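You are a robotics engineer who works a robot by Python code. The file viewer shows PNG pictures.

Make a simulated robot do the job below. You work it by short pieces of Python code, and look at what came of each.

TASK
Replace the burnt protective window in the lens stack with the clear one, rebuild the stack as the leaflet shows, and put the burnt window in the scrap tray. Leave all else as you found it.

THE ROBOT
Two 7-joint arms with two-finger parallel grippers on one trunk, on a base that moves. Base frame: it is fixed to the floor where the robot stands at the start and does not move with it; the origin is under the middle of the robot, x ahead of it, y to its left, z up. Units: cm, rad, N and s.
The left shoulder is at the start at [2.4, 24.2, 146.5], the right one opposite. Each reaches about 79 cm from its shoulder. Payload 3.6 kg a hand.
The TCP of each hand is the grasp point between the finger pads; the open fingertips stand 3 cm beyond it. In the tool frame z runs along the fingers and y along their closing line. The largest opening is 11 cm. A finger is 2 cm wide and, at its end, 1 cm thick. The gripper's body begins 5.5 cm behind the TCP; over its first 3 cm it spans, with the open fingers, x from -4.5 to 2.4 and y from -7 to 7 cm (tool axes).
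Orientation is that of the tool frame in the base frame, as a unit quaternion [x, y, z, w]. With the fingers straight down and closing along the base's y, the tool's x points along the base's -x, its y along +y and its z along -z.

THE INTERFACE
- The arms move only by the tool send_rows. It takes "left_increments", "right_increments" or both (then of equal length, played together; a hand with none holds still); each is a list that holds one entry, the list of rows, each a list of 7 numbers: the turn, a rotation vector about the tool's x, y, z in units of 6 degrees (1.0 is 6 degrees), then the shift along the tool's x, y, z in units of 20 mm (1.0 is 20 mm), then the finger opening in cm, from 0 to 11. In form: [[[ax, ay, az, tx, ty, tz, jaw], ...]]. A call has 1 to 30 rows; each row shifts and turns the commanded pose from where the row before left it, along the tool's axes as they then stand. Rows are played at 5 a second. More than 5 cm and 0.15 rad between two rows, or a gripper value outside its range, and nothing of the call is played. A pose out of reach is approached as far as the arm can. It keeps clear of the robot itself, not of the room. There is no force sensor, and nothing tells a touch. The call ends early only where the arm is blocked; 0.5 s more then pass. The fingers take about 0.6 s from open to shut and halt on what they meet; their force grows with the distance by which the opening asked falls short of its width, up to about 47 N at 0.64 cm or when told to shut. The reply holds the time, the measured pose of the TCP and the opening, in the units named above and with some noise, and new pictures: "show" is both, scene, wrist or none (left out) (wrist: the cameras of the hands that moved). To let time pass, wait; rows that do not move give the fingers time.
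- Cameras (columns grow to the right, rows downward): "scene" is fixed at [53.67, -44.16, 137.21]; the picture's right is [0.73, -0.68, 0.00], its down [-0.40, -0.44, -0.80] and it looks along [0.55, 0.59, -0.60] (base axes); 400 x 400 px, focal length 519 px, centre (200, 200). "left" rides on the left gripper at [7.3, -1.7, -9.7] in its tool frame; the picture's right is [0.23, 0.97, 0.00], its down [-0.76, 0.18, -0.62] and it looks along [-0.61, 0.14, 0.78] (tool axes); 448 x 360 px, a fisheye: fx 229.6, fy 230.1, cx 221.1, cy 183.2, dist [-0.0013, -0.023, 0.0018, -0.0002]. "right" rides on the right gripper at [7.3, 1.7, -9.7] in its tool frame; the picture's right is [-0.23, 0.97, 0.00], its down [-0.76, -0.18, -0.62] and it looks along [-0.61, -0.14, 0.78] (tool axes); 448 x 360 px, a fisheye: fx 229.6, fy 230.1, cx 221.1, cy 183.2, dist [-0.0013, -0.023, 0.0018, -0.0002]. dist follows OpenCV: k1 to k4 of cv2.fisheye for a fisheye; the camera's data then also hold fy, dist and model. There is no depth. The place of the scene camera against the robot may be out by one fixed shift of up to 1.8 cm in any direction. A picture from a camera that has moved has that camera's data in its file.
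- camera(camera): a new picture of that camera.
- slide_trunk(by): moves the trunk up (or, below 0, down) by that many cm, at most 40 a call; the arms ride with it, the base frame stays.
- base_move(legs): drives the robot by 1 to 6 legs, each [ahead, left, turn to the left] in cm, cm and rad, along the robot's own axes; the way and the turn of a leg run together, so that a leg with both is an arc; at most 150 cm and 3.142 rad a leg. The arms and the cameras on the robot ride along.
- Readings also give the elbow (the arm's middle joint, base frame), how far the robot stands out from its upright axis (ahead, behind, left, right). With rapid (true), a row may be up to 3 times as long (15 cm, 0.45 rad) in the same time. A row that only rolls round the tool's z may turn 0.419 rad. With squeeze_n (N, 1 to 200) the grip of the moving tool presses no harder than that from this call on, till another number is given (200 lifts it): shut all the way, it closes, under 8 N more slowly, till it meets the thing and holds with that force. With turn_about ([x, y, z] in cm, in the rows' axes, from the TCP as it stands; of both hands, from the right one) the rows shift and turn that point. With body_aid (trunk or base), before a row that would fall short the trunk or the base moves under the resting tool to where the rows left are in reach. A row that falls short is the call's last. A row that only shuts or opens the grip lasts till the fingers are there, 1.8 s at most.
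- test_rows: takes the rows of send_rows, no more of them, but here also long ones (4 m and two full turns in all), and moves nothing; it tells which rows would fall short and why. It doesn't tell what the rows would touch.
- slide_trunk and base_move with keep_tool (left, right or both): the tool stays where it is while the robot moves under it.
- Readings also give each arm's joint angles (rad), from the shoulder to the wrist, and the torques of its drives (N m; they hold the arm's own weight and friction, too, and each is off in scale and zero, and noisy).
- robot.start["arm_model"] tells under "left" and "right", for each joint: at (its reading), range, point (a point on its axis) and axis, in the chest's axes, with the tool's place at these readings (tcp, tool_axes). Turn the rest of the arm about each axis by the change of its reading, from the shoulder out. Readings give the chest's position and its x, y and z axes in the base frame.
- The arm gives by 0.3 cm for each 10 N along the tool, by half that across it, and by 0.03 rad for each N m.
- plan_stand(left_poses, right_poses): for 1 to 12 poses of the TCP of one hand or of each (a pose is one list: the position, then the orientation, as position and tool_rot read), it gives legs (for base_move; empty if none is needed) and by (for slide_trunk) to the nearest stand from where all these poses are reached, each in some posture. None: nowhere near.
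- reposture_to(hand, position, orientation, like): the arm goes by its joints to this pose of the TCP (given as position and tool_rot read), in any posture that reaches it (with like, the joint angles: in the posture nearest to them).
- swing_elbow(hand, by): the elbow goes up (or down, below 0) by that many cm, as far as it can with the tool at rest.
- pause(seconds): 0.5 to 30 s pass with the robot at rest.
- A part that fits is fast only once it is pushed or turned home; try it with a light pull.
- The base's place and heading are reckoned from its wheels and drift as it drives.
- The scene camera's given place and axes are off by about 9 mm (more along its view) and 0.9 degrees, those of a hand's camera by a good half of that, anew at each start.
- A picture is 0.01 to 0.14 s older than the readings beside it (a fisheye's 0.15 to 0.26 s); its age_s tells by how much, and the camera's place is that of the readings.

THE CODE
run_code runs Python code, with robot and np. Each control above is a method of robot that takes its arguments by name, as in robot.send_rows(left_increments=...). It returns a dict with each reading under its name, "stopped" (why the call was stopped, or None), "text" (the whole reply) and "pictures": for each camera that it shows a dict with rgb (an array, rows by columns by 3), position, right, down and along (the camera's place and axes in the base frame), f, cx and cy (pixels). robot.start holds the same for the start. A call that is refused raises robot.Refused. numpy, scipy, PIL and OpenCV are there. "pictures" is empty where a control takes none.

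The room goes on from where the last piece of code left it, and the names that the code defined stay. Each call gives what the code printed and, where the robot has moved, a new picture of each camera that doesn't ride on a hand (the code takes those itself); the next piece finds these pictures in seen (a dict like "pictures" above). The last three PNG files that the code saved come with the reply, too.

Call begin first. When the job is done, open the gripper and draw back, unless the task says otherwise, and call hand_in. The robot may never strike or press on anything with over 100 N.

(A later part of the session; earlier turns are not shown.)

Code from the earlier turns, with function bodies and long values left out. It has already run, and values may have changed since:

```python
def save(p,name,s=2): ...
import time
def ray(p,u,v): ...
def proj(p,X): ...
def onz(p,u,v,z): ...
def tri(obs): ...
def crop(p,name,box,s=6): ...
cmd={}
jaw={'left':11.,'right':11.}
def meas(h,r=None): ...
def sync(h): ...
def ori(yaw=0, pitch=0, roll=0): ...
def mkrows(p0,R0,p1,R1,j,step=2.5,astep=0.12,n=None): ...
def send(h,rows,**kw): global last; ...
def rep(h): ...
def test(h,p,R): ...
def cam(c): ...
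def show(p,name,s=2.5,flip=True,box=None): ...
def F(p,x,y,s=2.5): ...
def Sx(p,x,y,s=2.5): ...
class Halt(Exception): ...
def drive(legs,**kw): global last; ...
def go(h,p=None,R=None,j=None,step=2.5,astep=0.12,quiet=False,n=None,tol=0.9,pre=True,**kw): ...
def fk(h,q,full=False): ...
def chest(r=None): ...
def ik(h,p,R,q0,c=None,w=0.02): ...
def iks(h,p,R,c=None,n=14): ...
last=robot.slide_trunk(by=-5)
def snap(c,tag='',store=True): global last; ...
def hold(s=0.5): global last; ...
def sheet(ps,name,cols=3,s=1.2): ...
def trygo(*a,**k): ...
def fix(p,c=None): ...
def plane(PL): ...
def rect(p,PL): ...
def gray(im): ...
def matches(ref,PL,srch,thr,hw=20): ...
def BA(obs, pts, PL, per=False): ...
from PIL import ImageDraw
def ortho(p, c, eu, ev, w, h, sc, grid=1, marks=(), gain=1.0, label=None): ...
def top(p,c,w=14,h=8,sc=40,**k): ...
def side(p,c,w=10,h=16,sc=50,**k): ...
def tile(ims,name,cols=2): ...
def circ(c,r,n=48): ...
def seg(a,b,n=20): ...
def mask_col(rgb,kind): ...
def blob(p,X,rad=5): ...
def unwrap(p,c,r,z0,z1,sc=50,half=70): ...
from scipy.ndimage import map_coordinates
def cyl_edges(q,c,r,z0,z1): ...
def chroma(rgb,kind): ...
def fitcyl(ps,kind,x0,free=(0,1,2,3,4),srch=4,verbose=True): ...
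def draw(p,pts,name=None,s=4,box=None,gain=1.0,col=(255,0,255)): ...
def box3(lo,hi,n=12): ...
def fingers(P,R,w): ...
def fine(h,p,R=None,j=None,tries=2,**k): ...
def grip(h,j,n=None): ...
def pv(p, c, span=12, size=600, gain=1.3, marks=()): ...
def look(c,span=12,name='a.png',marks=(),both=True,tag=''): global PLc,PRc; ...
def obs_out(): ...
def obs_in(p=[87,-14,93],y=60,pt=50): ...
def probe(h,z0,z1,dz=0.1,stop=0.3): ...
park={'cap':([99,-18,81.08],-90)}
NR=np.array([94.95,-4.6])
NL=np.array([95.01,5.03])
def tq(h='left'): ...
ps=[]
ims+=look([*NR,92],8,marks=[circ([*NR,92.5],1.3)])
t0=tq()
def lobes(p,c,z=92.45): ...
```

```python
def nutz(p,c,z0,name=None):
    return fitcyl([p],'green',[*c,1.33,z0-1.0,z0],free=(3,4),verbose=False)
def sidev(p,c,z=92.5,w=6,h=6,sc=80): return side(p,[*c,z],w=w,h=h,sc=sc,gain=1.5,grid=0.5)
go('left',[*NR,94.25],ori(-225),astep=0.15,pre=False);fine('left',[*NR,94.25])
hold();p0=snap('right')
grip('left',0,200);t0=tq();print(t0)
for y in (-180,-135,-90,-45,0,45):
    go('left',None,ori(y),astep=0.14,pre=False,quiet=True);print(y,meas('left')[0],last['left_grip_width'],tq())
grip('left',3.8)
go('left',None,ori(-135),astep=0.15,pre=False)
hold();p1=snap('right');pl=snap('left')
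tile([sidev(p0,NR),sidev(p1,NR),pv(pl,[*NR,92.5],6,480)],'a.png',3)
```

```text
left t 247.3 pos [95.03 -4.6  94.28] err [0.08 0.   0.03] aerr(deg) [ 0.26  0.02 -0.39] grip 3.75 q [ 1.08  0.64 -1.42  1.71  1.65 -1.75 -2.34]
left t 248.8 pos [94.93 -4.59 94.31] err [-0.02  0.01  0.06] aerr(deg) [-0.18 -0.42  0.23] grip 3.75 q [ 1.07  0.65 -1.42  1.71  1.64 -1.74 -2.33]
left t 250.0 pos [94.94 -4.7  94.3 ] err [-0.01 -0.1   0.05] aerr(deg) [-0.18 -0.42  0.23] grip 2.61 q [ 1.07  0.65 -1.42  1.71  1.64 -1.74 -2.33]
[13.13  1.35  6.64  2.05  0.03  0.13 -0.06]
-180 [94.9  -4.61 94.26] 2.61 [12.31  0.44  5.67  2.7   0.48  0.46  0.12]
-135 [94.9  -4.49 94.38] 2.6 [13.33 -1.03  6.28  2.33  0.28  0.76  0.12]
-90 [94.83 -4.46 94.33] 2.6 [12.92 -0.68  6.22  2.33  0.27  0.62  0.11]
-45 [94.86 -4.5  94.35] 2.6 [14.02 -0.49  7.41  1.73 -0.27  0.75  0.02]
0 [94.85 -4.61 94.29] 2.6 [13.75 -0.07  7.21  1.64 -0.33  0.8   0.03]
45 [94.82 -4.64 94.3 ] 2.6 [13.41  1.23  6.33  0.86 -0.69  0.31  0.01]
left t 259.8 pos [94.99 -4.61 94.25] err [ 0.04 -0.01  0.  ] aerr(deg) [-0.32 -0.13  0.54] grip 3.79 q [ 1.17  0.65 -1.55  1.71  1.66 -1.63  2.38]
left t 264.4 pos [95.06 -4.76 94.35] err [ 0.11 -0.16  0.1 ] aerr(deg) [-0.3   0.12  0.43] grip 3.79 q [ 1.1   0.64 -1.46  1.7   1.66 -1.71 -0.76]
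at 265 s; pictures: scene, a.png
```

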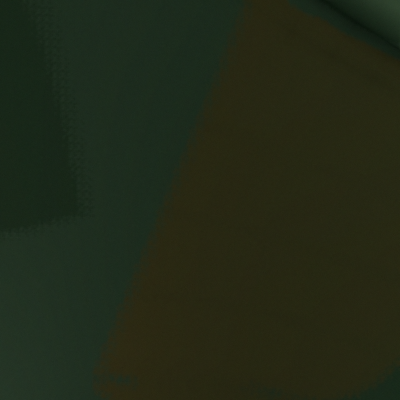

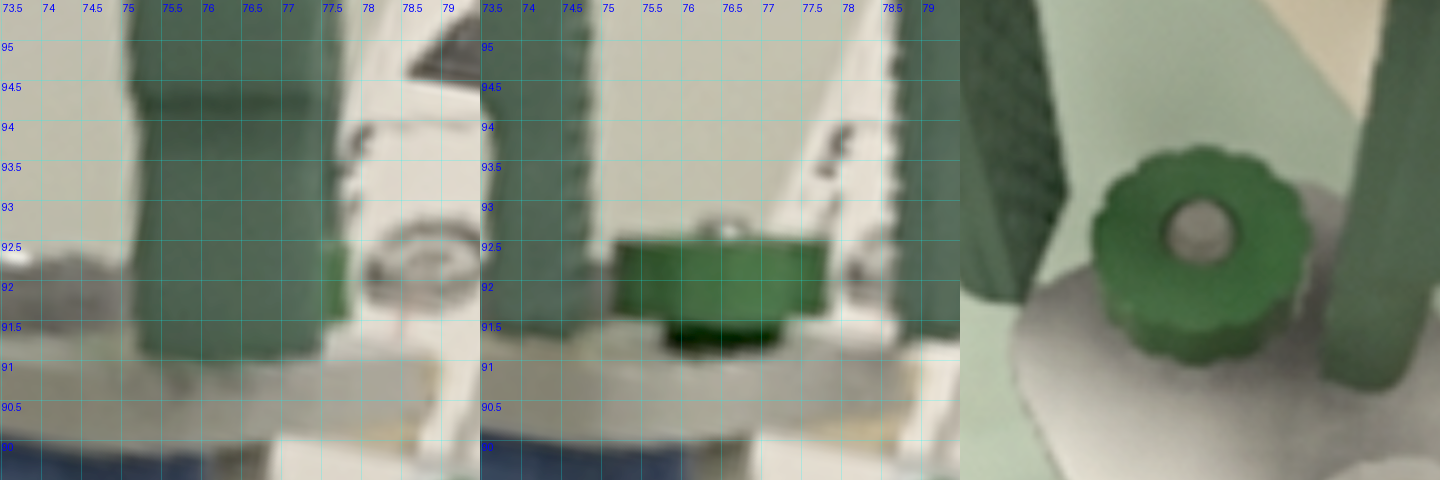

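```python
def nuth(p,c,zg=92.0):
    q=fix(p);d=np.r_[c-q['position'][:2],0];d/=np.linalg.norm(d);eu=np.array([d[1],-d[0],0])
    z=np.arange(zg-1.3,zg+1.3,0.02);M=chroma(p['rgb'],'green');prof=0
    for s in (-1.05,-0.95,0.95,1.05):
        X=np.r_[c,0]+s*eu-0.8*d+np.c_[0*z,0*z,z];w=proj(q,X);prof=prof+map_coordinates(M,[w[:,1],w[:,0]],order=1)/4
    m=prof>0.55*prof.max();return float(z[m].min()),float(z[m].max())
print(nuth(p0,NR),nuth(p1,NR),nuth(p1,NL))
def stroke(c,z,y0,y1,dz,lift=0.0,sq=200):
    go('left',[*c,z],ori(y0),astep=0.15,pre=False,quiet=True)
    mp,_=meas('left');e=mp-cmd['left'][0]
    if abs(e).max()>0.1: cmd['left']=(cmd['left'][0]+0.6*e,cmd['left'][1]);go('left',[*c,z],pre=False,quiet=True)
    jaw['left']=0;send('left',[[0,0,0,0,0,0,0.]]*2,squeeze_n=sq);t0=tq();w0=last['left_grip_width'];z0=meas('left')[0][2]
    go('left',[*c,z+dz],ori((y0+y1)/2) if False else None,n=1,pre=False,quiet=True) if False else None
    for f in (1/3,2/3,1):
        go('left',[*c,z+dz*f],ori(y0+(y1-y0)*f),astep=0.145,pre=False,quiet=True)
    t1=tq();z1=meas('left')[0][2];s='w %.2f %.2f z %.2f %.2f tq1 %.1f %.1f tq7 %.2f'%(w0,last['left_grip_width'],z0,z1,t0[0],t1[0],t1[6])
    free=False
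    if lift:
        go('left',[*c,z+dz+lift],pre=False,quiet=True);z2=meas('left')[0][2];t2=tq();s+=' lift dz %.2f dtq %.1f'%(z2-z1,t2[0]-t1[0])
        free=(z2-z1>0.6*lift) and (t2[0]-t1[0]<1.3)
        if not free: go('left',[*c,z+dz],pre=False,quiet=True)
    print(s);return free
def release(w=3.8):
    jaw['left']=w;send('left',[[0,0,0,0,0,0,float(w)]]*2)
zc=94.35;turnsR=0.75+30/360
for k in range(3):
    free=stroke(NR,zc,-225,45,0.1,lift=0.3);turnsR+=0.75
    if free: print('FREE');break
    release();go('left',None,ori(-45),astep=0.15,pre=False,quiet=True);go('left',None,ori(-120),astep=0.15,pre=False,quiet=True)
    hold();p1=snap('right');print(turnsR,nuth(p1,NR));zc+=0.1
tile([sidev(p1,NR),pv(snap('left'),[*NR,92.5],6,480)],'a.png',3)
```

```text
(91.35999999999987, 93.27999999999949) (91.63999999999982, 92.47999999999965) (91.75999999999979, 92.49999999999964)
w 2.60 2.60 z 94.39 94.41 tq1 13.6 12.9 tq7 0.00 lift dz 0.01 dtq 2.6
1.5833333333333335 (91.7399999999998, 92.59999999999962)
w 2.57 2.57 z 94.41 94.45 tq1 12.4 13.4 tq7 0.03 lift dz 0.00 dtq 2.5
2.3333333333333335 (91.85999999999977, 92.67999999999961)
w 2.63 2.63 z 94.42 94.46 tq1 13.4 12.8 tq7 0.00 lift dz 0.00 dtq 2.8
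3.0833333333333335 (91.91999999999976, 92.77999999999959)
at 322 s; pictures: scene, a.png
```

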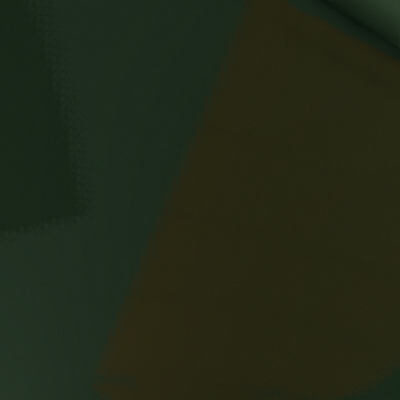

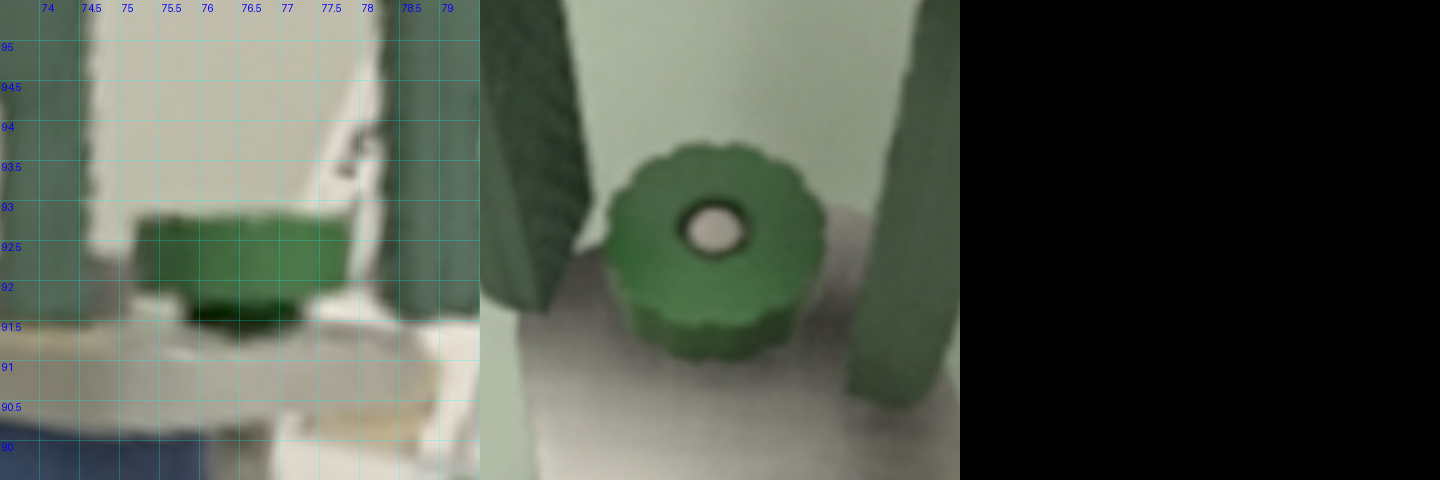

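```python
t=time.time()
for k in range(6):
    free=stroke(NR,zc,-225,45,0.09,lift=0.3);turnsR+=0.75
    if free: print('FREE',turnsR);break
    release();go('left',None,ori(-45),astep=0.15,pre=False,quiet=True);go('left',None,ori(-120),astep=0.15,pre=False,quiet=True)
    hold();p1=snap('right');print(turnsR,nuth(p1,NR,zc-2.2));zc+=0.094
hold();p1=snap('right')
tile([sidev(p1,NR),pv(snap('left'),[*NR,92.5],6,480)],'a.png',2);print(time.time()-t)
```

```text
w 2.60 2.60 z 94.62 94.83 tq1 12.4 13.7 tq7 -0.06 lift dz 0.00 dtq 2.0
3.8333333333333335 (92.0299999999998, 92.86999999999964)
w 2.62 2.62 z 94.72 94.80 tq1 14.3 14.5 tq7 0.01 lift dz 0.27 dtq -0.0
FREE 4.583333333333334
32.920145988464355
at 354 s; pictures: scene, a.png
```

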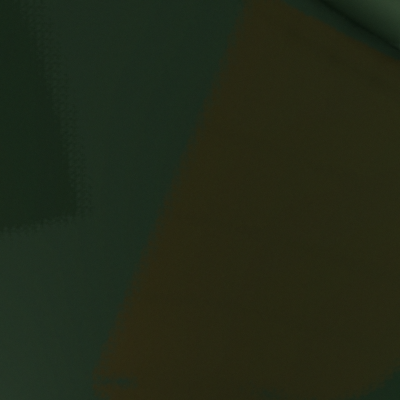

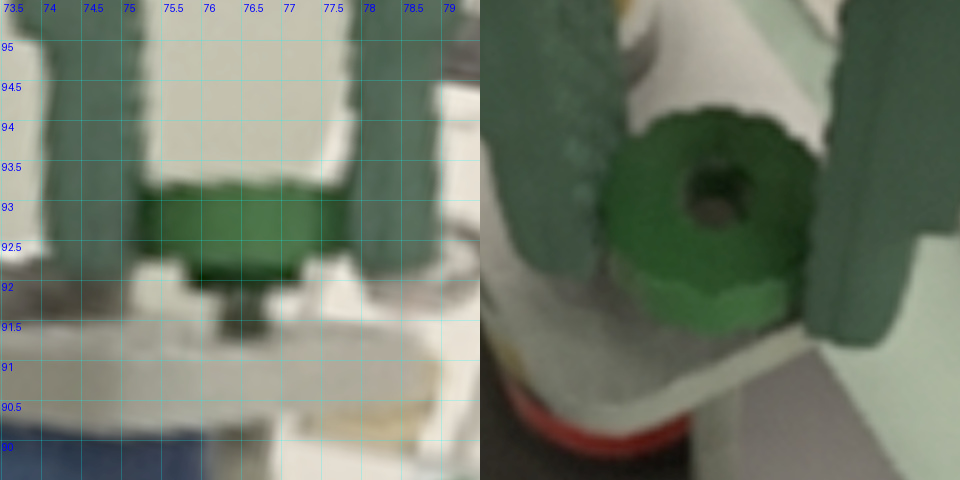

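```python
def touch(h,z0,zmin,dz=0.1,thr=0.9):
    p,R=cmd[h];go(h,[p[0],p[1],z0+0.3],R,quiet=True,pre=False,step=1.0);go(h,[p[0],p[1],z0],R,quiet=True,pre=False,step=0.15)
    base=[tq(h)[0]];log=[]
    for z in np.arange(z0-dz,zmin-1e-6,-dz):
        go(h,[p[0],p[1],z],R,quiet=True,pre=False)
        d=tq(h)[0]-np.median(base);log.append('%.2f/%.2f:%.1f'%(z,meas(h)[0][2],d))
        if d<-thr: print('touch',log);return z
        if d>-0.4: base.append(tq(h)[0])
    print('no touch',log);return None
grip('left',0,20)
go('left',[*NR,96.6],step=0.3);print(tq())
go('left',[*NR,100],ori(0))
hold();inhandR=snap('left');pr=snap('right')
tile([sidev(pr,NR,z=94,w=8,h=10,sc=60),pv(inhandR,[*NR,96],8,600)],'a.png',2)
obs_out()
go('left',[95,-23,100]);fine('left',[95,-23,83])
z=touch('left',81.7,80.7)
park['nutR']=([95,-23,meas('left')[0][2]],0)
```

```text
left t 354.2 pos [94.97 -4.59 95.12] err [ 0.02  0.01 -0.01] aerr(deg) [-0.45  0.19 -0.08] grip 2.67 q [ 1.21  0.66 -1.58  1.73  1.69 -1.63  2.38]
left t 355.6 pos [95.03 -4.56 96.62] err [0.08 0.04 0.02] aerr(deg) [-0.26  0.02 -0.08] grip 2.67 q [ 1.24  0.67 -1.57  1.75  1.72 -1.66  2.4 ]
[13.24  1.8   6.47  1.58  0.01  0.01 -0.08]
left t 357.5 pos [95.   -4.44 99.91] err [ 0.05  0.16 -0.09] aerr(deg) [-0.23  0.23  0.34] grip 2.67 q [ 1.27  0.69 -1.52  1.81  1.81 -1.76  1.67]
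left t 363.5 pos [ 95.14 -22.95 100.08] err [0.14 0.05 0.08] aerr(deg) [-0.23  0.    0.34] grip 2.67 q [ 1.34  0.16 -1.58  1.49  1.85 -1.79  1.91]
left t 366.5 pos [ 94.94 -22.89  83.16] err [-0.06  0.11  0.16] aerr(deg) [ 0.   -0.23  0.  ] grip 2.67 q [ 1.02  0.02 -1.63  1.05  1.47 -1.45  1.56]
touch ['81.60/81.61:-0.1', '81.50/81.56:0.2', '81.40/81.37:-0.5', '81.30/81.36:0.0', '81.20/81.23:0.1', '81.10/81.20:-1.1']
at 371 s; pictures: scene, a.png
```

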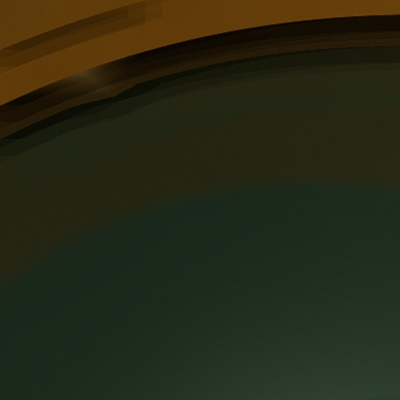

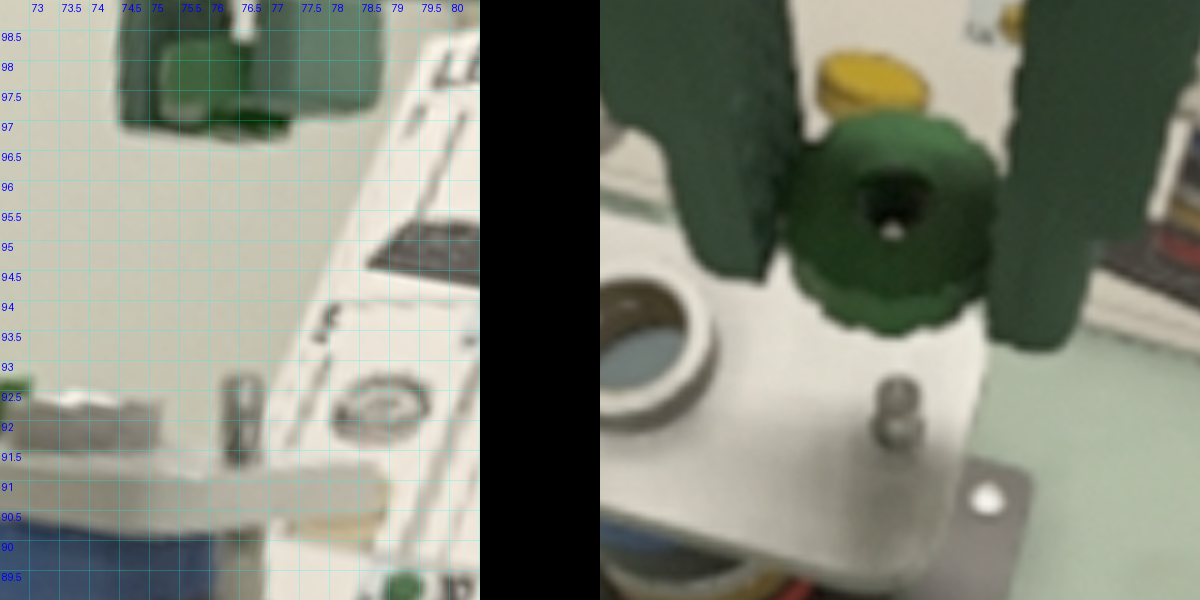

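```python
go('left',[95,-23,z+0.05],quiet=True,pre=False);release(4.2)
go('left',[95,-23,86],quiet=True);hold();p=snap('left','nutR parked')
print(fitcyl([p],'green',[95,-23,1.33,78.4,79.4],free=(0,1,2)))
im0=pv(p,[95,-22,79],12)
go('left',[95,-23,101],quiet=True)
go('left',[*NL,101],ori(-120),j=3.8,astep=0.15)
obs_in();go('right',[85,-6,94],ori(48,50))
fine('left',[*NL,96.5]);fine('left',[*NL,94.25],step=1)
ims=look([*NL,92],8,marks=[circ([*NL,92.45],1.3)])
tile([im0]+ims+[sidev(PRc,NL)],'a.png',2)
```

```text
green [ 95.07 -22.95   1.33  78.4   79.4 ] n 60 med 0.46
[ 95.07 -22.95   1.33  78.4   79.4 ]
left t 378.7 pos [ 94.99   5.11 101.13] err [-0.02  0.08  0.13] aerr(deg) [ 0.23 -0.4   0.16] grip 3.85 q [ 1.07  0.92 -1.2   1.87  1.84 -1.92 -0.59]
right t 383.3 pos [84.99 -6.02 94.09] err [-0.01 -0.02  0.09] aerr(deg) [0.04 0.14 0.1 ] grip 11.02 q [ 0.88  0.08 -1.72  1.76  0.37 -1.24  1.48]
left t 385.2 pos [94.86  5.15 96.61] err [-0.15  0.12  0.11] aerr(deg) [-0.3  -0.17  0.  ] grip 3.85 q [ 0.98  0.89 -1.2   1.8   1.72 -1.81 -0.67]
left t 386.5 pos [95.02  4.99 94.31] err [ 0.01 -0.04  0.06] aerr(deg) [-0.2  -0.11  0.  ] grip 3.85 q [ 0.93  0.86 -1.21  1.75  1.66 -1.76 -0.72]
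at 387 s; pictures: scene, a.png
```

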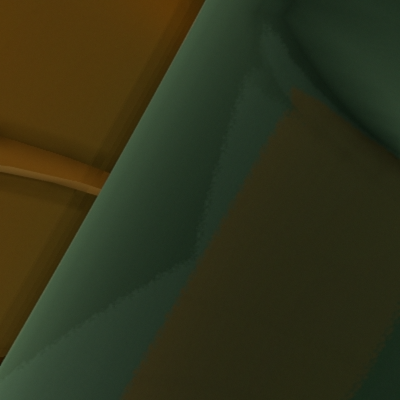

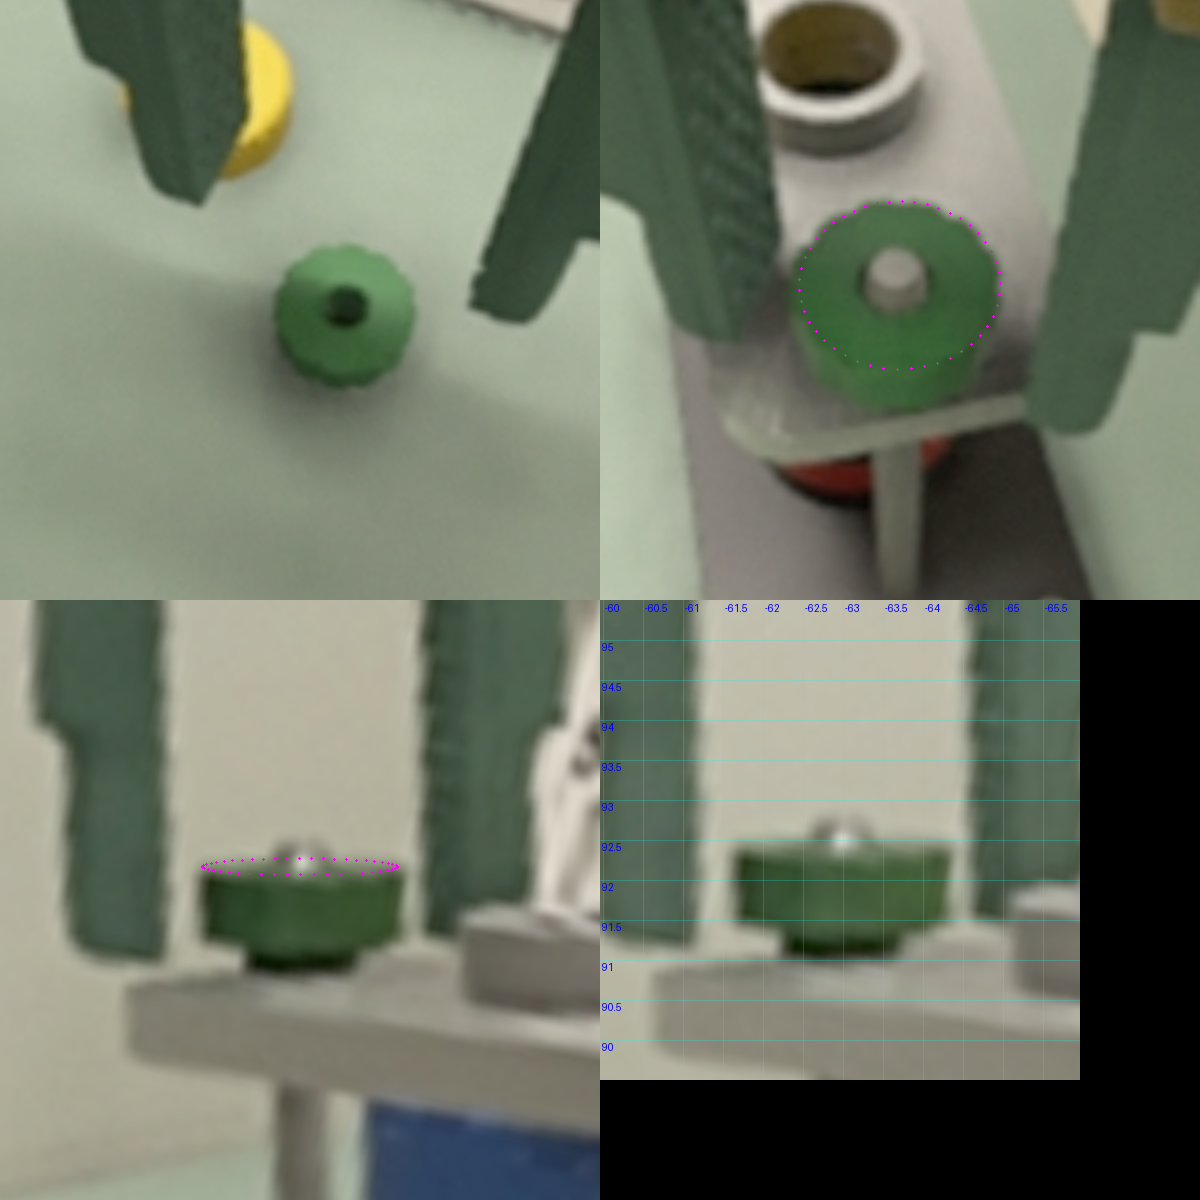

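```python
homeL=PRc
go('left',[*NL,94.25],ori(-225),astep=0.15,pre=False,quiet=True);fine('left',[*NL,94.25])
grip('left',0,200);print(tq())
for y in (-224,-223,-222,-220,-217,-210,-195):
    go('left',None,ori(y),pre=False,quiet=True);print(y,last['left_grip_width'],tq()[6],np.degrees((meas('left')[1]*cmd['left'][1].inv()).as_rotvec())[2].round(2))
go('left',[*NL,94.33],ori(45),astep=0.145,pre=False);release()
zc=94.35;turnsL=0.75
for k in range(3):
    go('left',None,ori(-45),astep=0.15,pre=False,quiet=True);go('left',None,ori(-135),astep=0.15,pre=False,quiet=True)
    hold();p1=snap('right');print(turnsL,nuth(p1,NL,zc-2.2))
    free=stroke(NL,zc,-225,45,0.09,lift=0.3);turnsL+=0.75;zc+=0.094
    if free: print('FREE',turnsL);break
    release()
hold();p1=snap('right')
tile([sidev(p1,NL),pv(snap('left'),[*NL,92.5],6,480)],'a.png',2)
```

```text
left t 391.4 pos [95.02  5.1  94.38] err [0.01 0.07 0.13] aerr(deg) [-0.04 -0.11 -0.03] grip 3.85 q [ 0.9   0.85 -1.16  1.75  1.65 -1.79 -2.55]
left t 392.2 pos [94.85  5.08 94.35] err [-0.16  0.05  0.1 ] aerr(deg) [-0.41 -0.08 -0.03] grip 2.56 q [ 0.9   0.85 -1.16  1.75  1.65 -1.79 -2.55]
[12.57  5.67  7.19  1.57 -0.57 -0.23 -0.04]
-224 2.56 0.21 -0.67
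-223 2.56 0.32 -0.69
-222 2.56 0.34 -0.82
-220 2.56 0.31 -0.86
-217 2.56 0.24 -1.07
-210 2.56 0.18 -1.1
-195 2.56 0.04 -0.51
left t 398.2 pos [94.83  5.13 94.4 ] err [-0.18  0.1   0.07] aerr(deg) [-0.2   0.18 62.98] grip 2.61 q [ 0.76  0.8  -0.95  1.75  1.64 -1.95 -3.  ]
time_s: 398.2
left_position: [94.83, 5.13, 94.4]
left_tool_rot: [0.809, -0.588, 0.001, 0.002]
left_grip_width: 2.61
left_joint angles: [0.757, 0.799, -0.949, 1.752, 1.637, -1.946, -3.005]
left_joint torques: [12.55, 4.96, 7.36, 2.44, -0.56, -0.06, -0.15]
left_elbow: [72.27, 22.98, 113.98]
left hand out of reach, approached as far as the arm can: row 8 (row 8: joint 7 at its end (1 is at the shoulder); short by 0.0 cm and 0.122 rad)
right_position: [84.95, -6.05, 94.05]
right_tool_rot: [-0.37, 0.827, 0.175, 0.385]
right_grip_width: 11.02
right_joint angles: [0.876, 0.08, -1.723, 1.761, 0.368, -1.239, 1.478]
right_joint torques: [9.3, -4.41, 5.12, 5.1, -0.64, 0.13, 0.05]
right_elbow: [78.33, -45.6, 109.25]
left joints allow a turn about the tool's z of: [0.0, -5.934]
trunk travel left (down, up): [-42.6, 33.7]
robot x, y, heading: [51.71, -21.98, 0.0]
stands out: [49.4, 31.6, 52.7, 30.5]
chest position: [53.98, -21.66, 131.17]
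chest axes: [[0.9983, -0.0005, -0.059], [0.0005, 1.0, 0.0], [0.059, 0.0, 0.9983]]
Traceback (most recent call last):
  File "code53", line 7, in <module>
    go('left',[*NL,94.33],ori(45),astep=0.145,pre=False);release()
    ~~^^^^^^^^^^^^^^^^^^^^^^^^^^^^^^^^^^^^^^^^^^^^^^^^^^
  File "code10", line 19, in go
    print(last['text']); sync(h); raise Halt()
                                  ^^^^^^^^^^^^
Halt
at 398 s; pictures: scene
```

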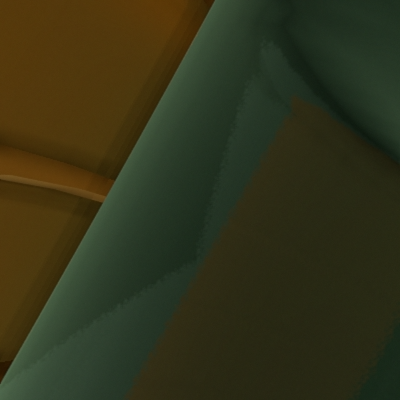

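```python
release();sync('left')
def yaw_now():
    x=cmd['left'][1].apply([-1,0,0]);y=np.degrees(np.arctan2(x[1],x[0]))
    est=np.degrees(last['left_joint angles'][6])-92
    return y+360*np.round((est-y)/360)
def spin(y1,p=None,astep=0.148,**k):
    y0=yaw_now();p0=cmd['left'][0];p=p0 if p is None else np.array(p,float);n=max(1,int(np.ceil(abs(y1-y0)/140)))
    for i in range(1,n+1): go('left',p0+(p-p0)*i/n,ori(y0+(y1-y0)*i/n),astep=astep,pre=False,quiet=True,**k)
print(yaw_now())
spin(-135,[*NL,94.3]);hold();p1=snap('right');print(nuth(homeL,NL),nuth(p1,NL))
zc=94.27;turnsL=0
for k in range(4):
    spin(-215)
    free=stroke(NL,zc,-225,45,0.09,lift=0.3 if k>2 else 0);turnsL+=0.75;zc+=0.094
    if free: print('FREE',turnsL);break
    release();spin(-135);hold();p1=snap('right');print(turnsL,nuth(p1,NL,zc-2.2))
tile([sidev(p1,NL),pv(snap('left'),[*NL,92.5],6,480)],'a.png',2)
```

```text
-252.18104093858904
(91.53999999999984, 92.43999999999966) (91.55999999999983, 92.45999999999965)
w 2.58 2.58 z 94.28 94.28 tq1 12.8 13.3 tq7 -0.03
0.75 (91.64399999999983, 92.50399999999966)
w 2.59 2.59 z 94.42 94.54 tq1 11.2 11.4 tq7 0.00
1.5 (91.71799999999983, 92.57799999999966)
w 2.59 2.59 z 94.37 94.61 tq1 11.3 11.9 tq7 0.04
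2.25 (91.83199999999982, 92.71199999999965)
w 2.57 2.57 z 94.66 94.70 tq1 12.0 10.4 tq7 -0.07 lift dz 0.00 dtq 3.0
3.0 (91.90599999999982, 92.78599999999965)
at 478 s; pictures: scene, a.png
```

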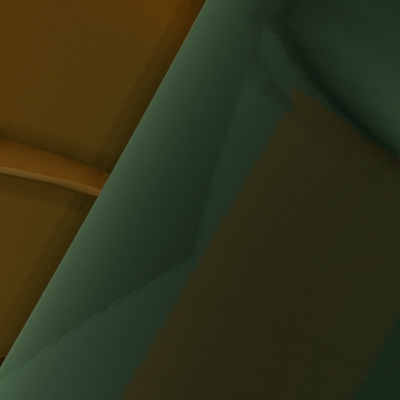

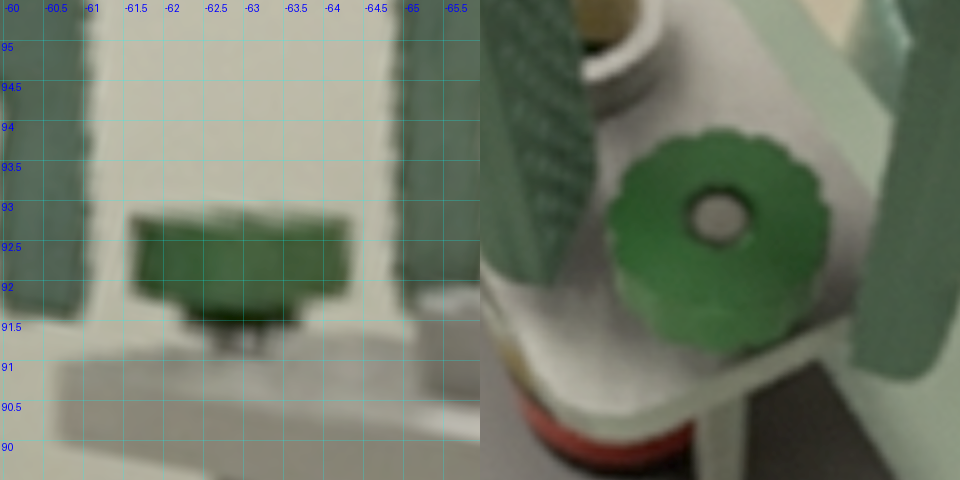

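```python
for k in range(3):
    spin(-215)
    free=stroke(NL,zc,-225,45,0.09,lift=0.3);turnsL+=0.75;zc+=0.094
    if free: print('FREE',turnsL);break
    release();spin(-135);hold();p1=snap('right');print(turnsL,nuth(p1,NL,zc-2.2))
assert free
grip('left',0,20)
go('left',[*NL,96.6],step=0.3);print(tq())
go('left',[*NL,100],ori(0))
hold();inhandL=snap('left');pr=snap('right')
tile([sidev(pr,NL,z=94,w=8,h=10,sc=60),pv(inhandL,[*NL,96],8,600)],'a.png',2)
```

```text
w 2.60 2.60 z 94.56 94.77 tq1 11.6 11.2 tq7 0.00 lift dz 0.00 dtq 2.1
3.75 (91.99999999999982, 92.85999999999964)
w 2.59 2.59 z 94.61 94.66 tq1 11.1 10.6 tq7 -0.04 lift dz 0.29 dtq 1.5
4.5 (92.03399999999982, 92.93399999999964)
w 2.58 2.58 z 94.93 94.92 tq1 11.4 10.9 tq7 -0.03 lift dz 0.24 dtq -0.0
FREE 5.25
left t 530.6 pos [94.86  5.14 95.18] err [-0.15  0.11 -0.04] aerr(deg) [-0.06 -0.15 -0.18] grip 2.63 q [ 0.88  0.85 -1.11  1.77  1.67 -1.85  2.18]
left t 531.9 pos [94.75  5.14 96.48] err [-0.26  0.11 -0.12] aerr(deg) [-0.21 -0.09 -0.44] grip 2.63 q [ 0.91  0.87 -1.11  1.8   1.71 -1.88  2.21]
[11.81  4.47  6.34  2.02  0.09  0.01 -0.05]
left t 533.7 pos [94.86  5.12 99.93] err [-0.15  0.09 -0.07] aerr(deg) [-0.11  0.11 -0.23] grip 2.63 q [ 0.94  0.87 -1.05  1.84  1.82 -2.01  1.5 ]
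at 534 s; pictures: scene, a.png
```

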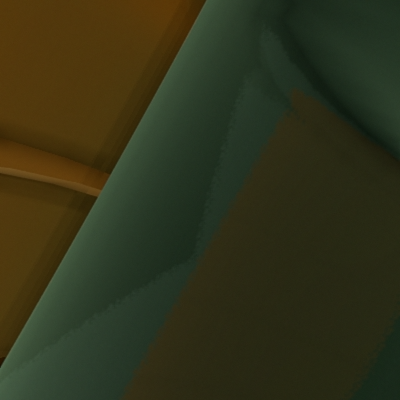

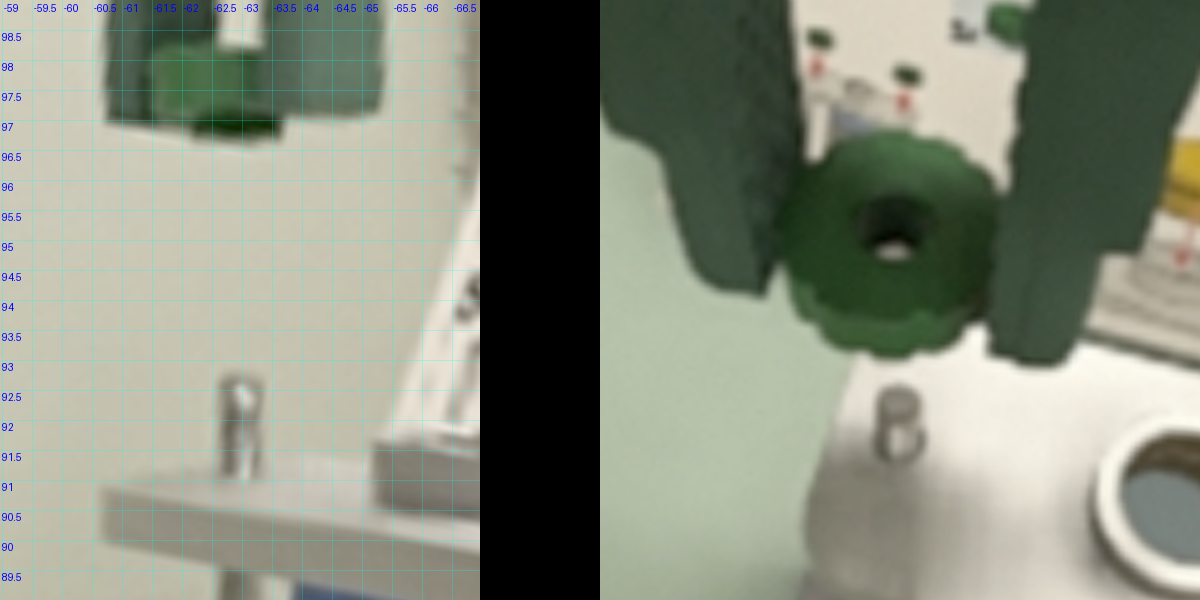

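```python
go('right',[87,-14,96],ori(60,50),quiet=True);obs_out()
go('left',[95,-14,100]);fine('left',[95,-14,83])
z=touch('left',81.6,80.7)
park['nutL']=([95,-14,meas('left')[0][2]],0)
go('left',[95,-14,z+0.05],quiet=True,pre=False);release(4.2)
go('left',[95,-14,86],quiet=True);hold();p=snap('left','nutL parked')
fitcyl([p],'green',[95,-14,1.33,78.4,79.4],free=(0,1,2))
im0=pv(p,[95,-16,79],14)
go('left',[95,-14,101],quiet=True)
go('left',[95,0.2,100],ori(-90.3),j=6.6,astep=0.15)
obs_in([87,-15,92],72,50)
fine('left',[94.98,0.2,96.5]);hold();pp=snap('left','plate')
fine('left',[94.98,0.2,93.15],step=1)
ims=look([95,0.2,90.5],12)
tile([im0]+ims+[top(pp,[95,0.2,91.0],w=13,h=7,sc=46)],'a.png',2)
```

```text
left t 540.8 pos [ 94.98 -14.13  99.97] err [-0.02 -0.13 -0.03] aerr(deg) [-0.11  0.    0.  ] grip 2.63 q [ 1.08  0.39 -1.25  1.7   1.81 -2.12  1.92]
left t 543.3 pos [ 94.97 -14.    82.99] err [-0.03  0.   -0.01] aerr(deg) [-0.11  0.    0.  ] grip 2.63 q [ 0.8   0.27 -1.27  1.29  1.3  -1.67  1.48]
touch ['81.50/81.44:0.2', '81.40/81.38:0.4', '81.30/81.35:0.0', '81.20/81.35:-2.2']
green [ 95.06 -14.12   1.32  78.4   79.4 ] n 59 med 0.51
left t 553.5 pos [95.17  0.36 99.9 ] err [ 0.17  0.16 -0.1 ] aerr(deg) [-0.16  0.   -0.1 ] grip 6.64 q [ 0.83  0.69 -0.9   1.84  1.82 -2.24  0.1 ]
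left t 559.2 pos [95.05  0.04 96.37] err [ 0.07 -0.16 -0.13] aerr(deg) [ 0.24  0.08 -0.02] grip 6.64 q [ 0.76  0.66 -0.9   1.79  1.69 -2.17  0.02]
left t 561.8 pos [95.1   0.17 93.08] err [ 0.12 -0.03 -0.07] aerr(deg) [-0.16 -0.16 -0.02] grip 6.64 q [ 0.68  0.63 -0.86  1.73  1.56 -2.08 -0.09]
at 562 s; pictures: scene, a.png
```

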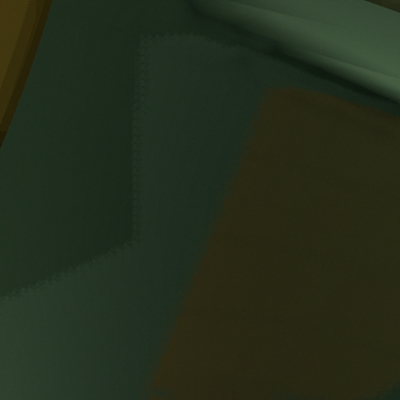

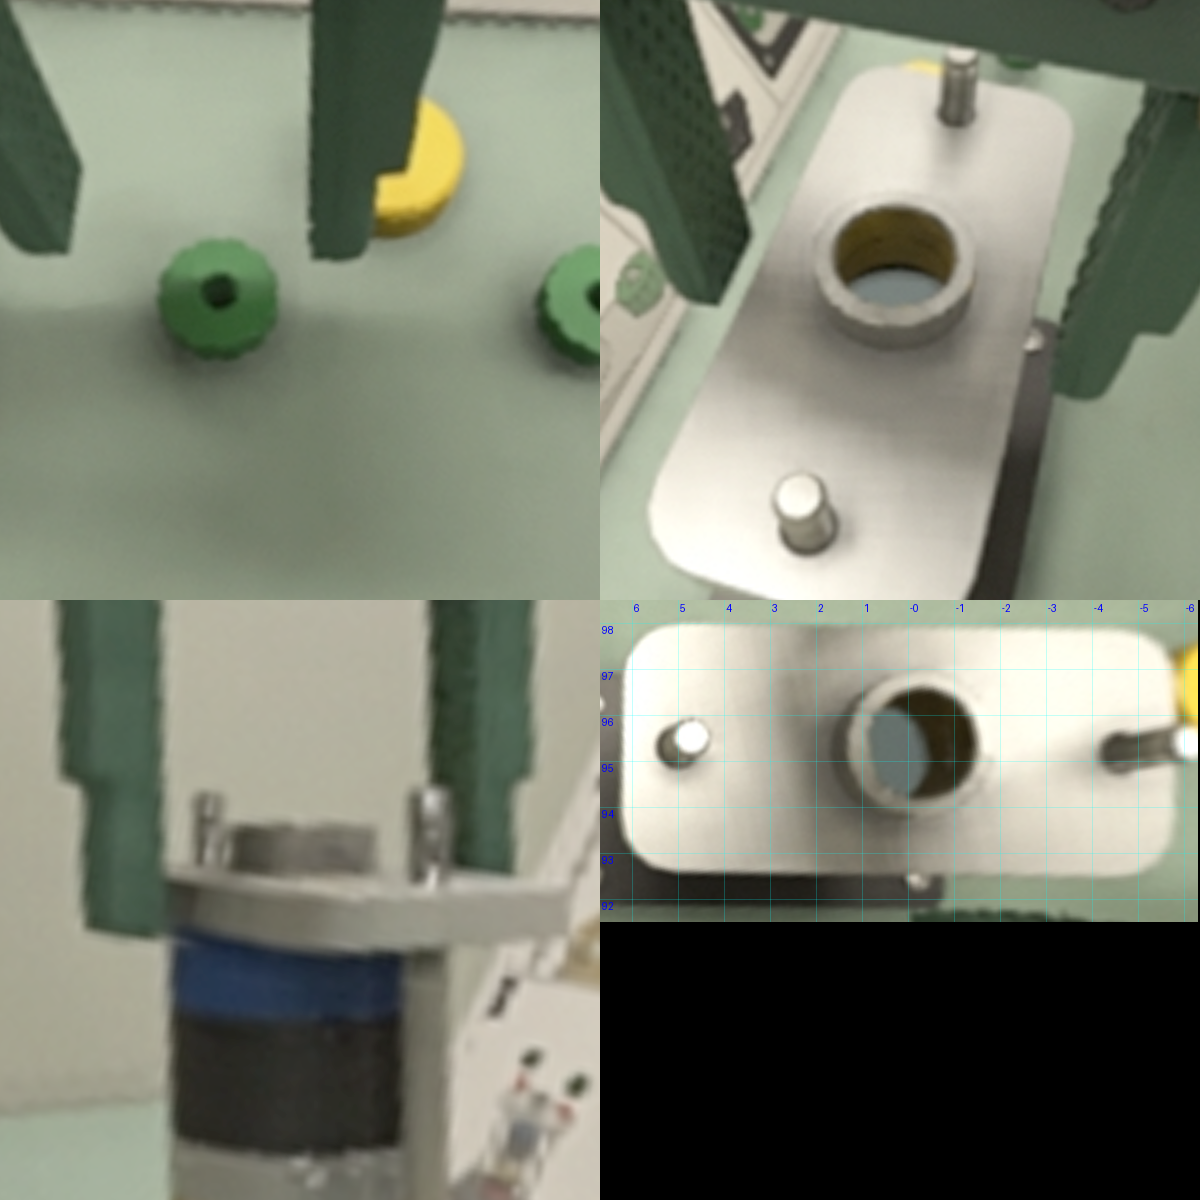

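```python
grip('left',0,25);hold();plate_ref=snap('left','plate gripped');plate_ref_r=snap('right');t0=tq();print(t0)
P0=cmd['left'][0].copy()
for dz in (0.15,0.3,0.6,1.0,1.5,2.0,2.5,3.0,3.5):
    go('left',P0+[0,0,dz],pre=False,quiet=True,step=0.25);print(dz,meas('left')[0],tq()-t0)
    if tq()[0]-t0[0]>5: break
    if dz==3.0: hold();plate_ref2=snap('left','plate above rods')
look([95,0.2,92],14)
```

```text
left t 563.8 pos [95.05  0.18 93.08] err [ 0.07 -0.02 -0.07] aerr(deg) [-0.24 -0.08 -0.02] grip 5.36 q [ 0.68  0.63 -0.86  1.73  1.56 -2.08 -0.09]
[12.62  3.5   6.18  3.74 -0.22 -0.01  0.  ]
0.15 [94.97  0.22 93.07] [ 0.66  0.09  0.36  0.23 -0.12  0.11  0.07]
0.3 [94.94  0.21 93.35] [ 0.64  0.7   0.15  0.07 -0.23  0.06  0.01]
0.6 [94.99  0.19 93.74] [ 0.61  0.2   0.    0.02 -0.13 -0.02  0.05]
1.0 [95.02  0.18 93.99] [ 1.04  0.49  0.02  0.1  -0.2   0.01  0.07]
1.5 [95.02  0.27 94.51] [ 0.06  0.29  0.02  0.18 -0.08  0.17  0.07]
2.0 [94.95  0.2  94.95] [ 1.14  0.93  0.12  0.13 -0.18 -0.14  0.12]
2.5 [95.2   0.3  95.51] [-0.33  0.31  0.13 -0.01  0.12  0.13 -0.04]
3.0 [95.01  0.31 96.15] [ 0.19 -0.35 -0.44 -0.61  0.21 -0.09  0.  ]
3.5 [95.03  0.19 96.63] [ 0.25  0.35 -0.21 -0.48  0.23 -0.05  0.  ]
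at 572 s; pictures: scene, a.png
```

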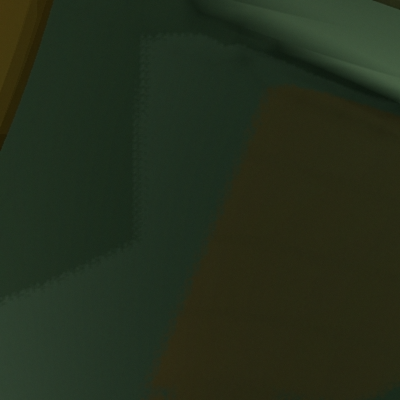

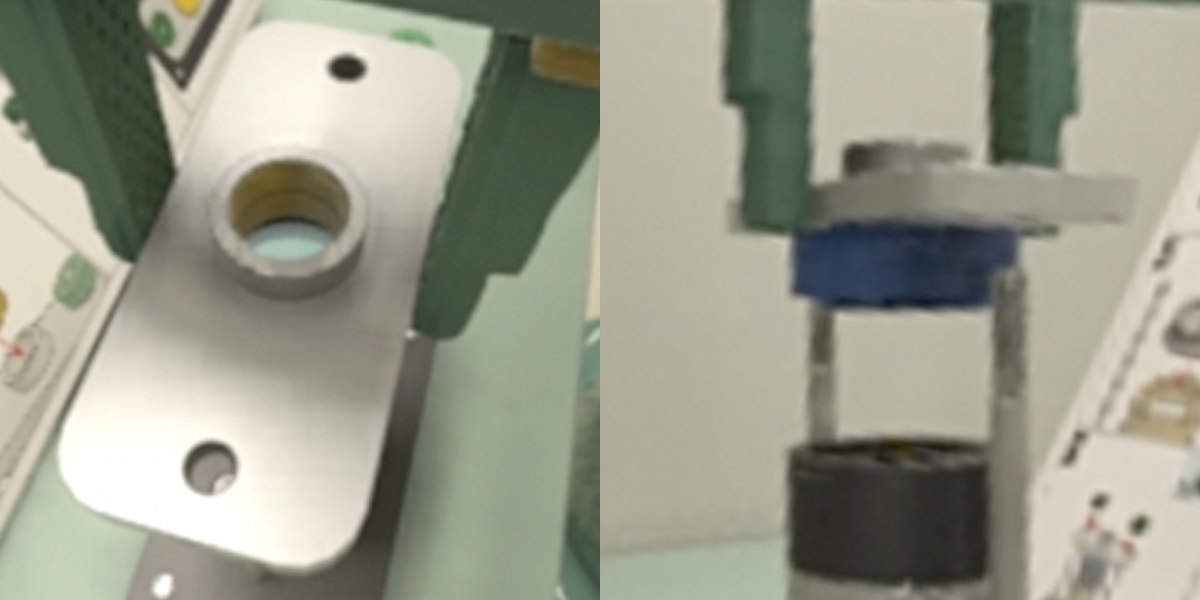

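```python
base=[]
for dz in (3.3,3.1,2.9,2.7,2.5,2.3,2.0,1.6,1.2,0.9,0.7,0.5,0.4,0.3,0.2,0.1,0.0,-0.1):
    go('left',P0+[0,0,dz],pre=False,quiet=True,step=0.25);t=tq()
    if len(base)<2: base.append(t)
    d=t-np.mean(base,0);print(dz,meas('left')[0],d)
    if d[0]<-2.2: break
look([95,0.2,90],12)
```

```text
3.3 [95.21  0.2  96.45] [0. 0. 0. 0. 0. 0. 0.]
3.1 [95.1   0.33 96.31] [ 0.06 -0.1   0.17 -0.06  0.    0.04 -0.03]
2.9 [94.97  0.17 95.96] [-0.31  0.6   0.09  0.29  0.06  0.01  0.04]
2.7 [95.12  0.31 95.89] [-0.31  0.31 -0.21 -0.25  0.02 -0.04  0.03]
2.5 [95.02  0.15 95.7 ] [-0.11  0.45 -0.18  0.1   0.06 -0.06  0.03]
2.3 [95.08  0.04 95.37] [ 0.22  0.31 -0.02 -0.21  0.   -0.15  0.01]
2.0 [94.99  0.01 95.04] [ 0.62  0.55  0.19 -0.29 -0.01 -0.13  0.02]
1.6 [95.05  0.01 94.68] [-0.26  0.46  0.05 -0.19 -0.19  0.06  0.04]
1.2 [94.94  0.14 94.36] [-0.45  0.43  0.42 -0.27 -0.26  0.1   0.06]
0.9 [95.09  0.06 93.94] [ 0.09  0.46  0.12  0.06 -0.11 -0.03  0.18]
0.7 [94.94  0.22 93.84] [ 0.37  0.32  0.18  0.1  -0.07 -0.05  0.14]
0.5 [94.89  0.26 93.48] [ 0.04  0.94  0.43  0.   -0.12 -0.02  0.04]
0.4 [94.96  0.17 93.49] [ 0.21  0.71 -0.06 -0.06 -0.24 -0.11  0.09]
0.3 [94.93  0.16 93.31] [-0.38  0.89  0.21  0.08 -0.15 -0.07  0.03]
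0.2 [95.08  0.17 93.21] [-0.3   0.59  0.15 -0.21 -0.12  0.    0.03]
0.1 [95.01  0.26 93.15] [-0.28  0.23 -0.06  0.04 -0.12 -0.11  0.04]
0.0 [95.11  0.28 92.96] [ 0.16  0.35 -0.28 -0.15 -0.03 -0.15  0.05]
-0.1 [95.12  0.27 92.96] [-0.75  0.08 -0.96 -0.69 -0.23 -0.02  0.09]
at 583 s; pictures: scene, a.png
```

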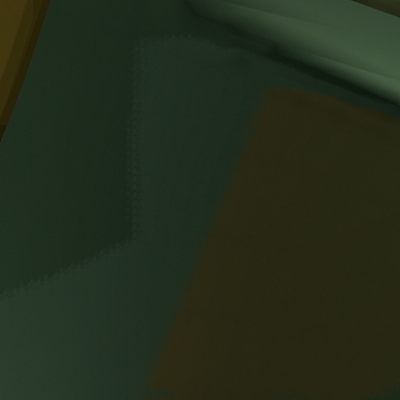

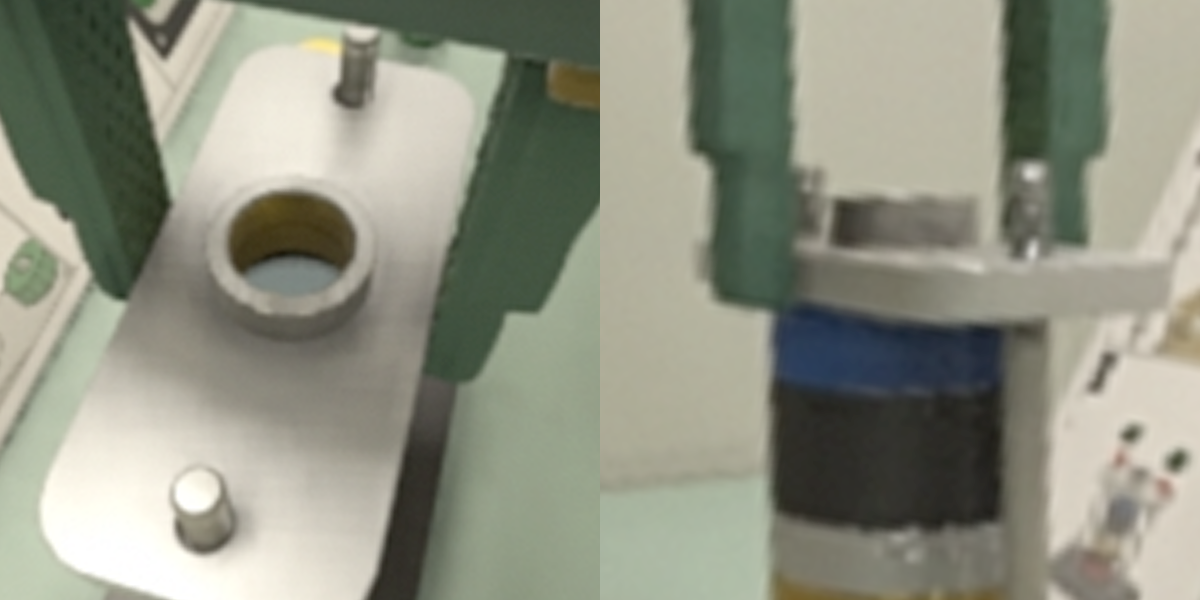

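```python
go('left',P0,quiet=True,pre=False);release(6.4)
P0=P0+[0,0,0.3];go('left',P0,quiet=True,pre=False)
grip('left',0,25);hold();plate_ref=snap('left','plate gripped');t0=tq()
go('left',P0+[0,0,1.0],pre=False,step=0.2);print(tq()-t0)
look([95,0.2,90],12)
```

```text
left t 585.6 pos [95.04  0.2  93.36] err [ 0.06  0.   -0.09] aerr(deg) [ 0.    0.   -0.19] grip 5.34 q [ 0.7   0.64 -0.88  1.73  1.58 -2.08 -0.08]
left t 587.4 pos [95.01  0.12 94.26] err [ 0.03 -0.08 -0.19] aerr(deg) [-0.08  0.08 -0.19] grip 5.34 q [ 0.71  0.64 -0.89  1.75  1.61 -2.1  -0.06]
[ 1.28  0.62  0.67  0.85  0.05 -0.04  0.06]
at 588 s; pictures: scene, a.png
```

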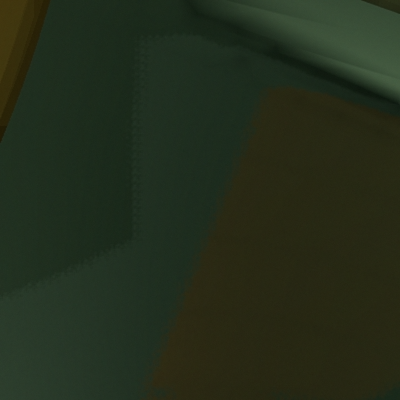

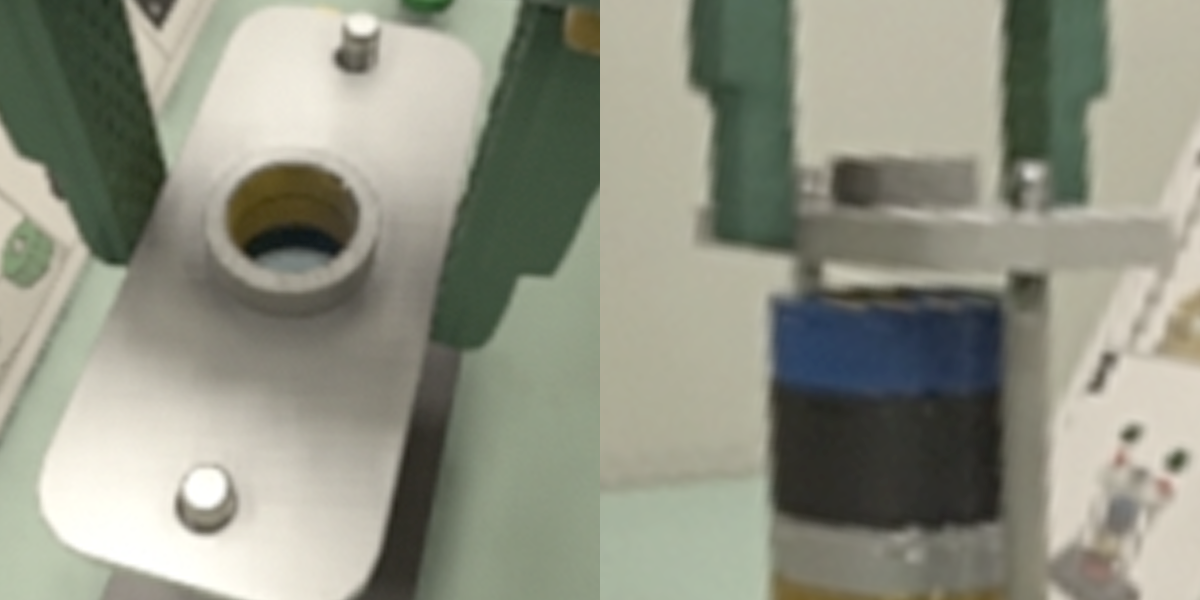

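```python
go('left',P0+[0,0,3.1],pre=False,step=0.25,quiet=True);hold();plate_ref2=snap('left','plate above rods');plate_ref2r=snap('right')
platecmd=(P0.copy(),cmd['left'][1])
go('left',P0+[0,0,7],quiet=True)
obs_out()
go('left',[88.5,-20,100.4],step=1.5);go('left',[88.5,-20,83],step=1.5)
z=touch('left',81.7,80.8)
park['plate']=([88.5,-20,z],-90.3)
look([88.5,-20,79],16)
```

```text
left t 598.5 pos [ 88.68 -20.13 100.33] err [ 0.18 -0.13 -0.07] aerr(deg) [-0.08  0.08 -0.02] grip 5.34 q [ 0.99  0.24 -1.24  1.82  1.84 -2.32  0.67]
left t 601.3 pos [ 88.59 -19.97  82.91] err [ 0.09  0.03 -0.09] aerr(deg) [-0.08  0.08 -0.02] grip 5.34 q [ 0.67  0.17 -1.24  1.42  1.2  -1.82  0.11]
touch ['81.60/81.48:0.4', '81.50/81.52:0.3', '81.40/81.29:0.5', '81.30/81.22:-0.3', '81.20/81.23:-0.6', '81.10/81.23:-3.2']
at 606 s; pictures: scene, a.png
```

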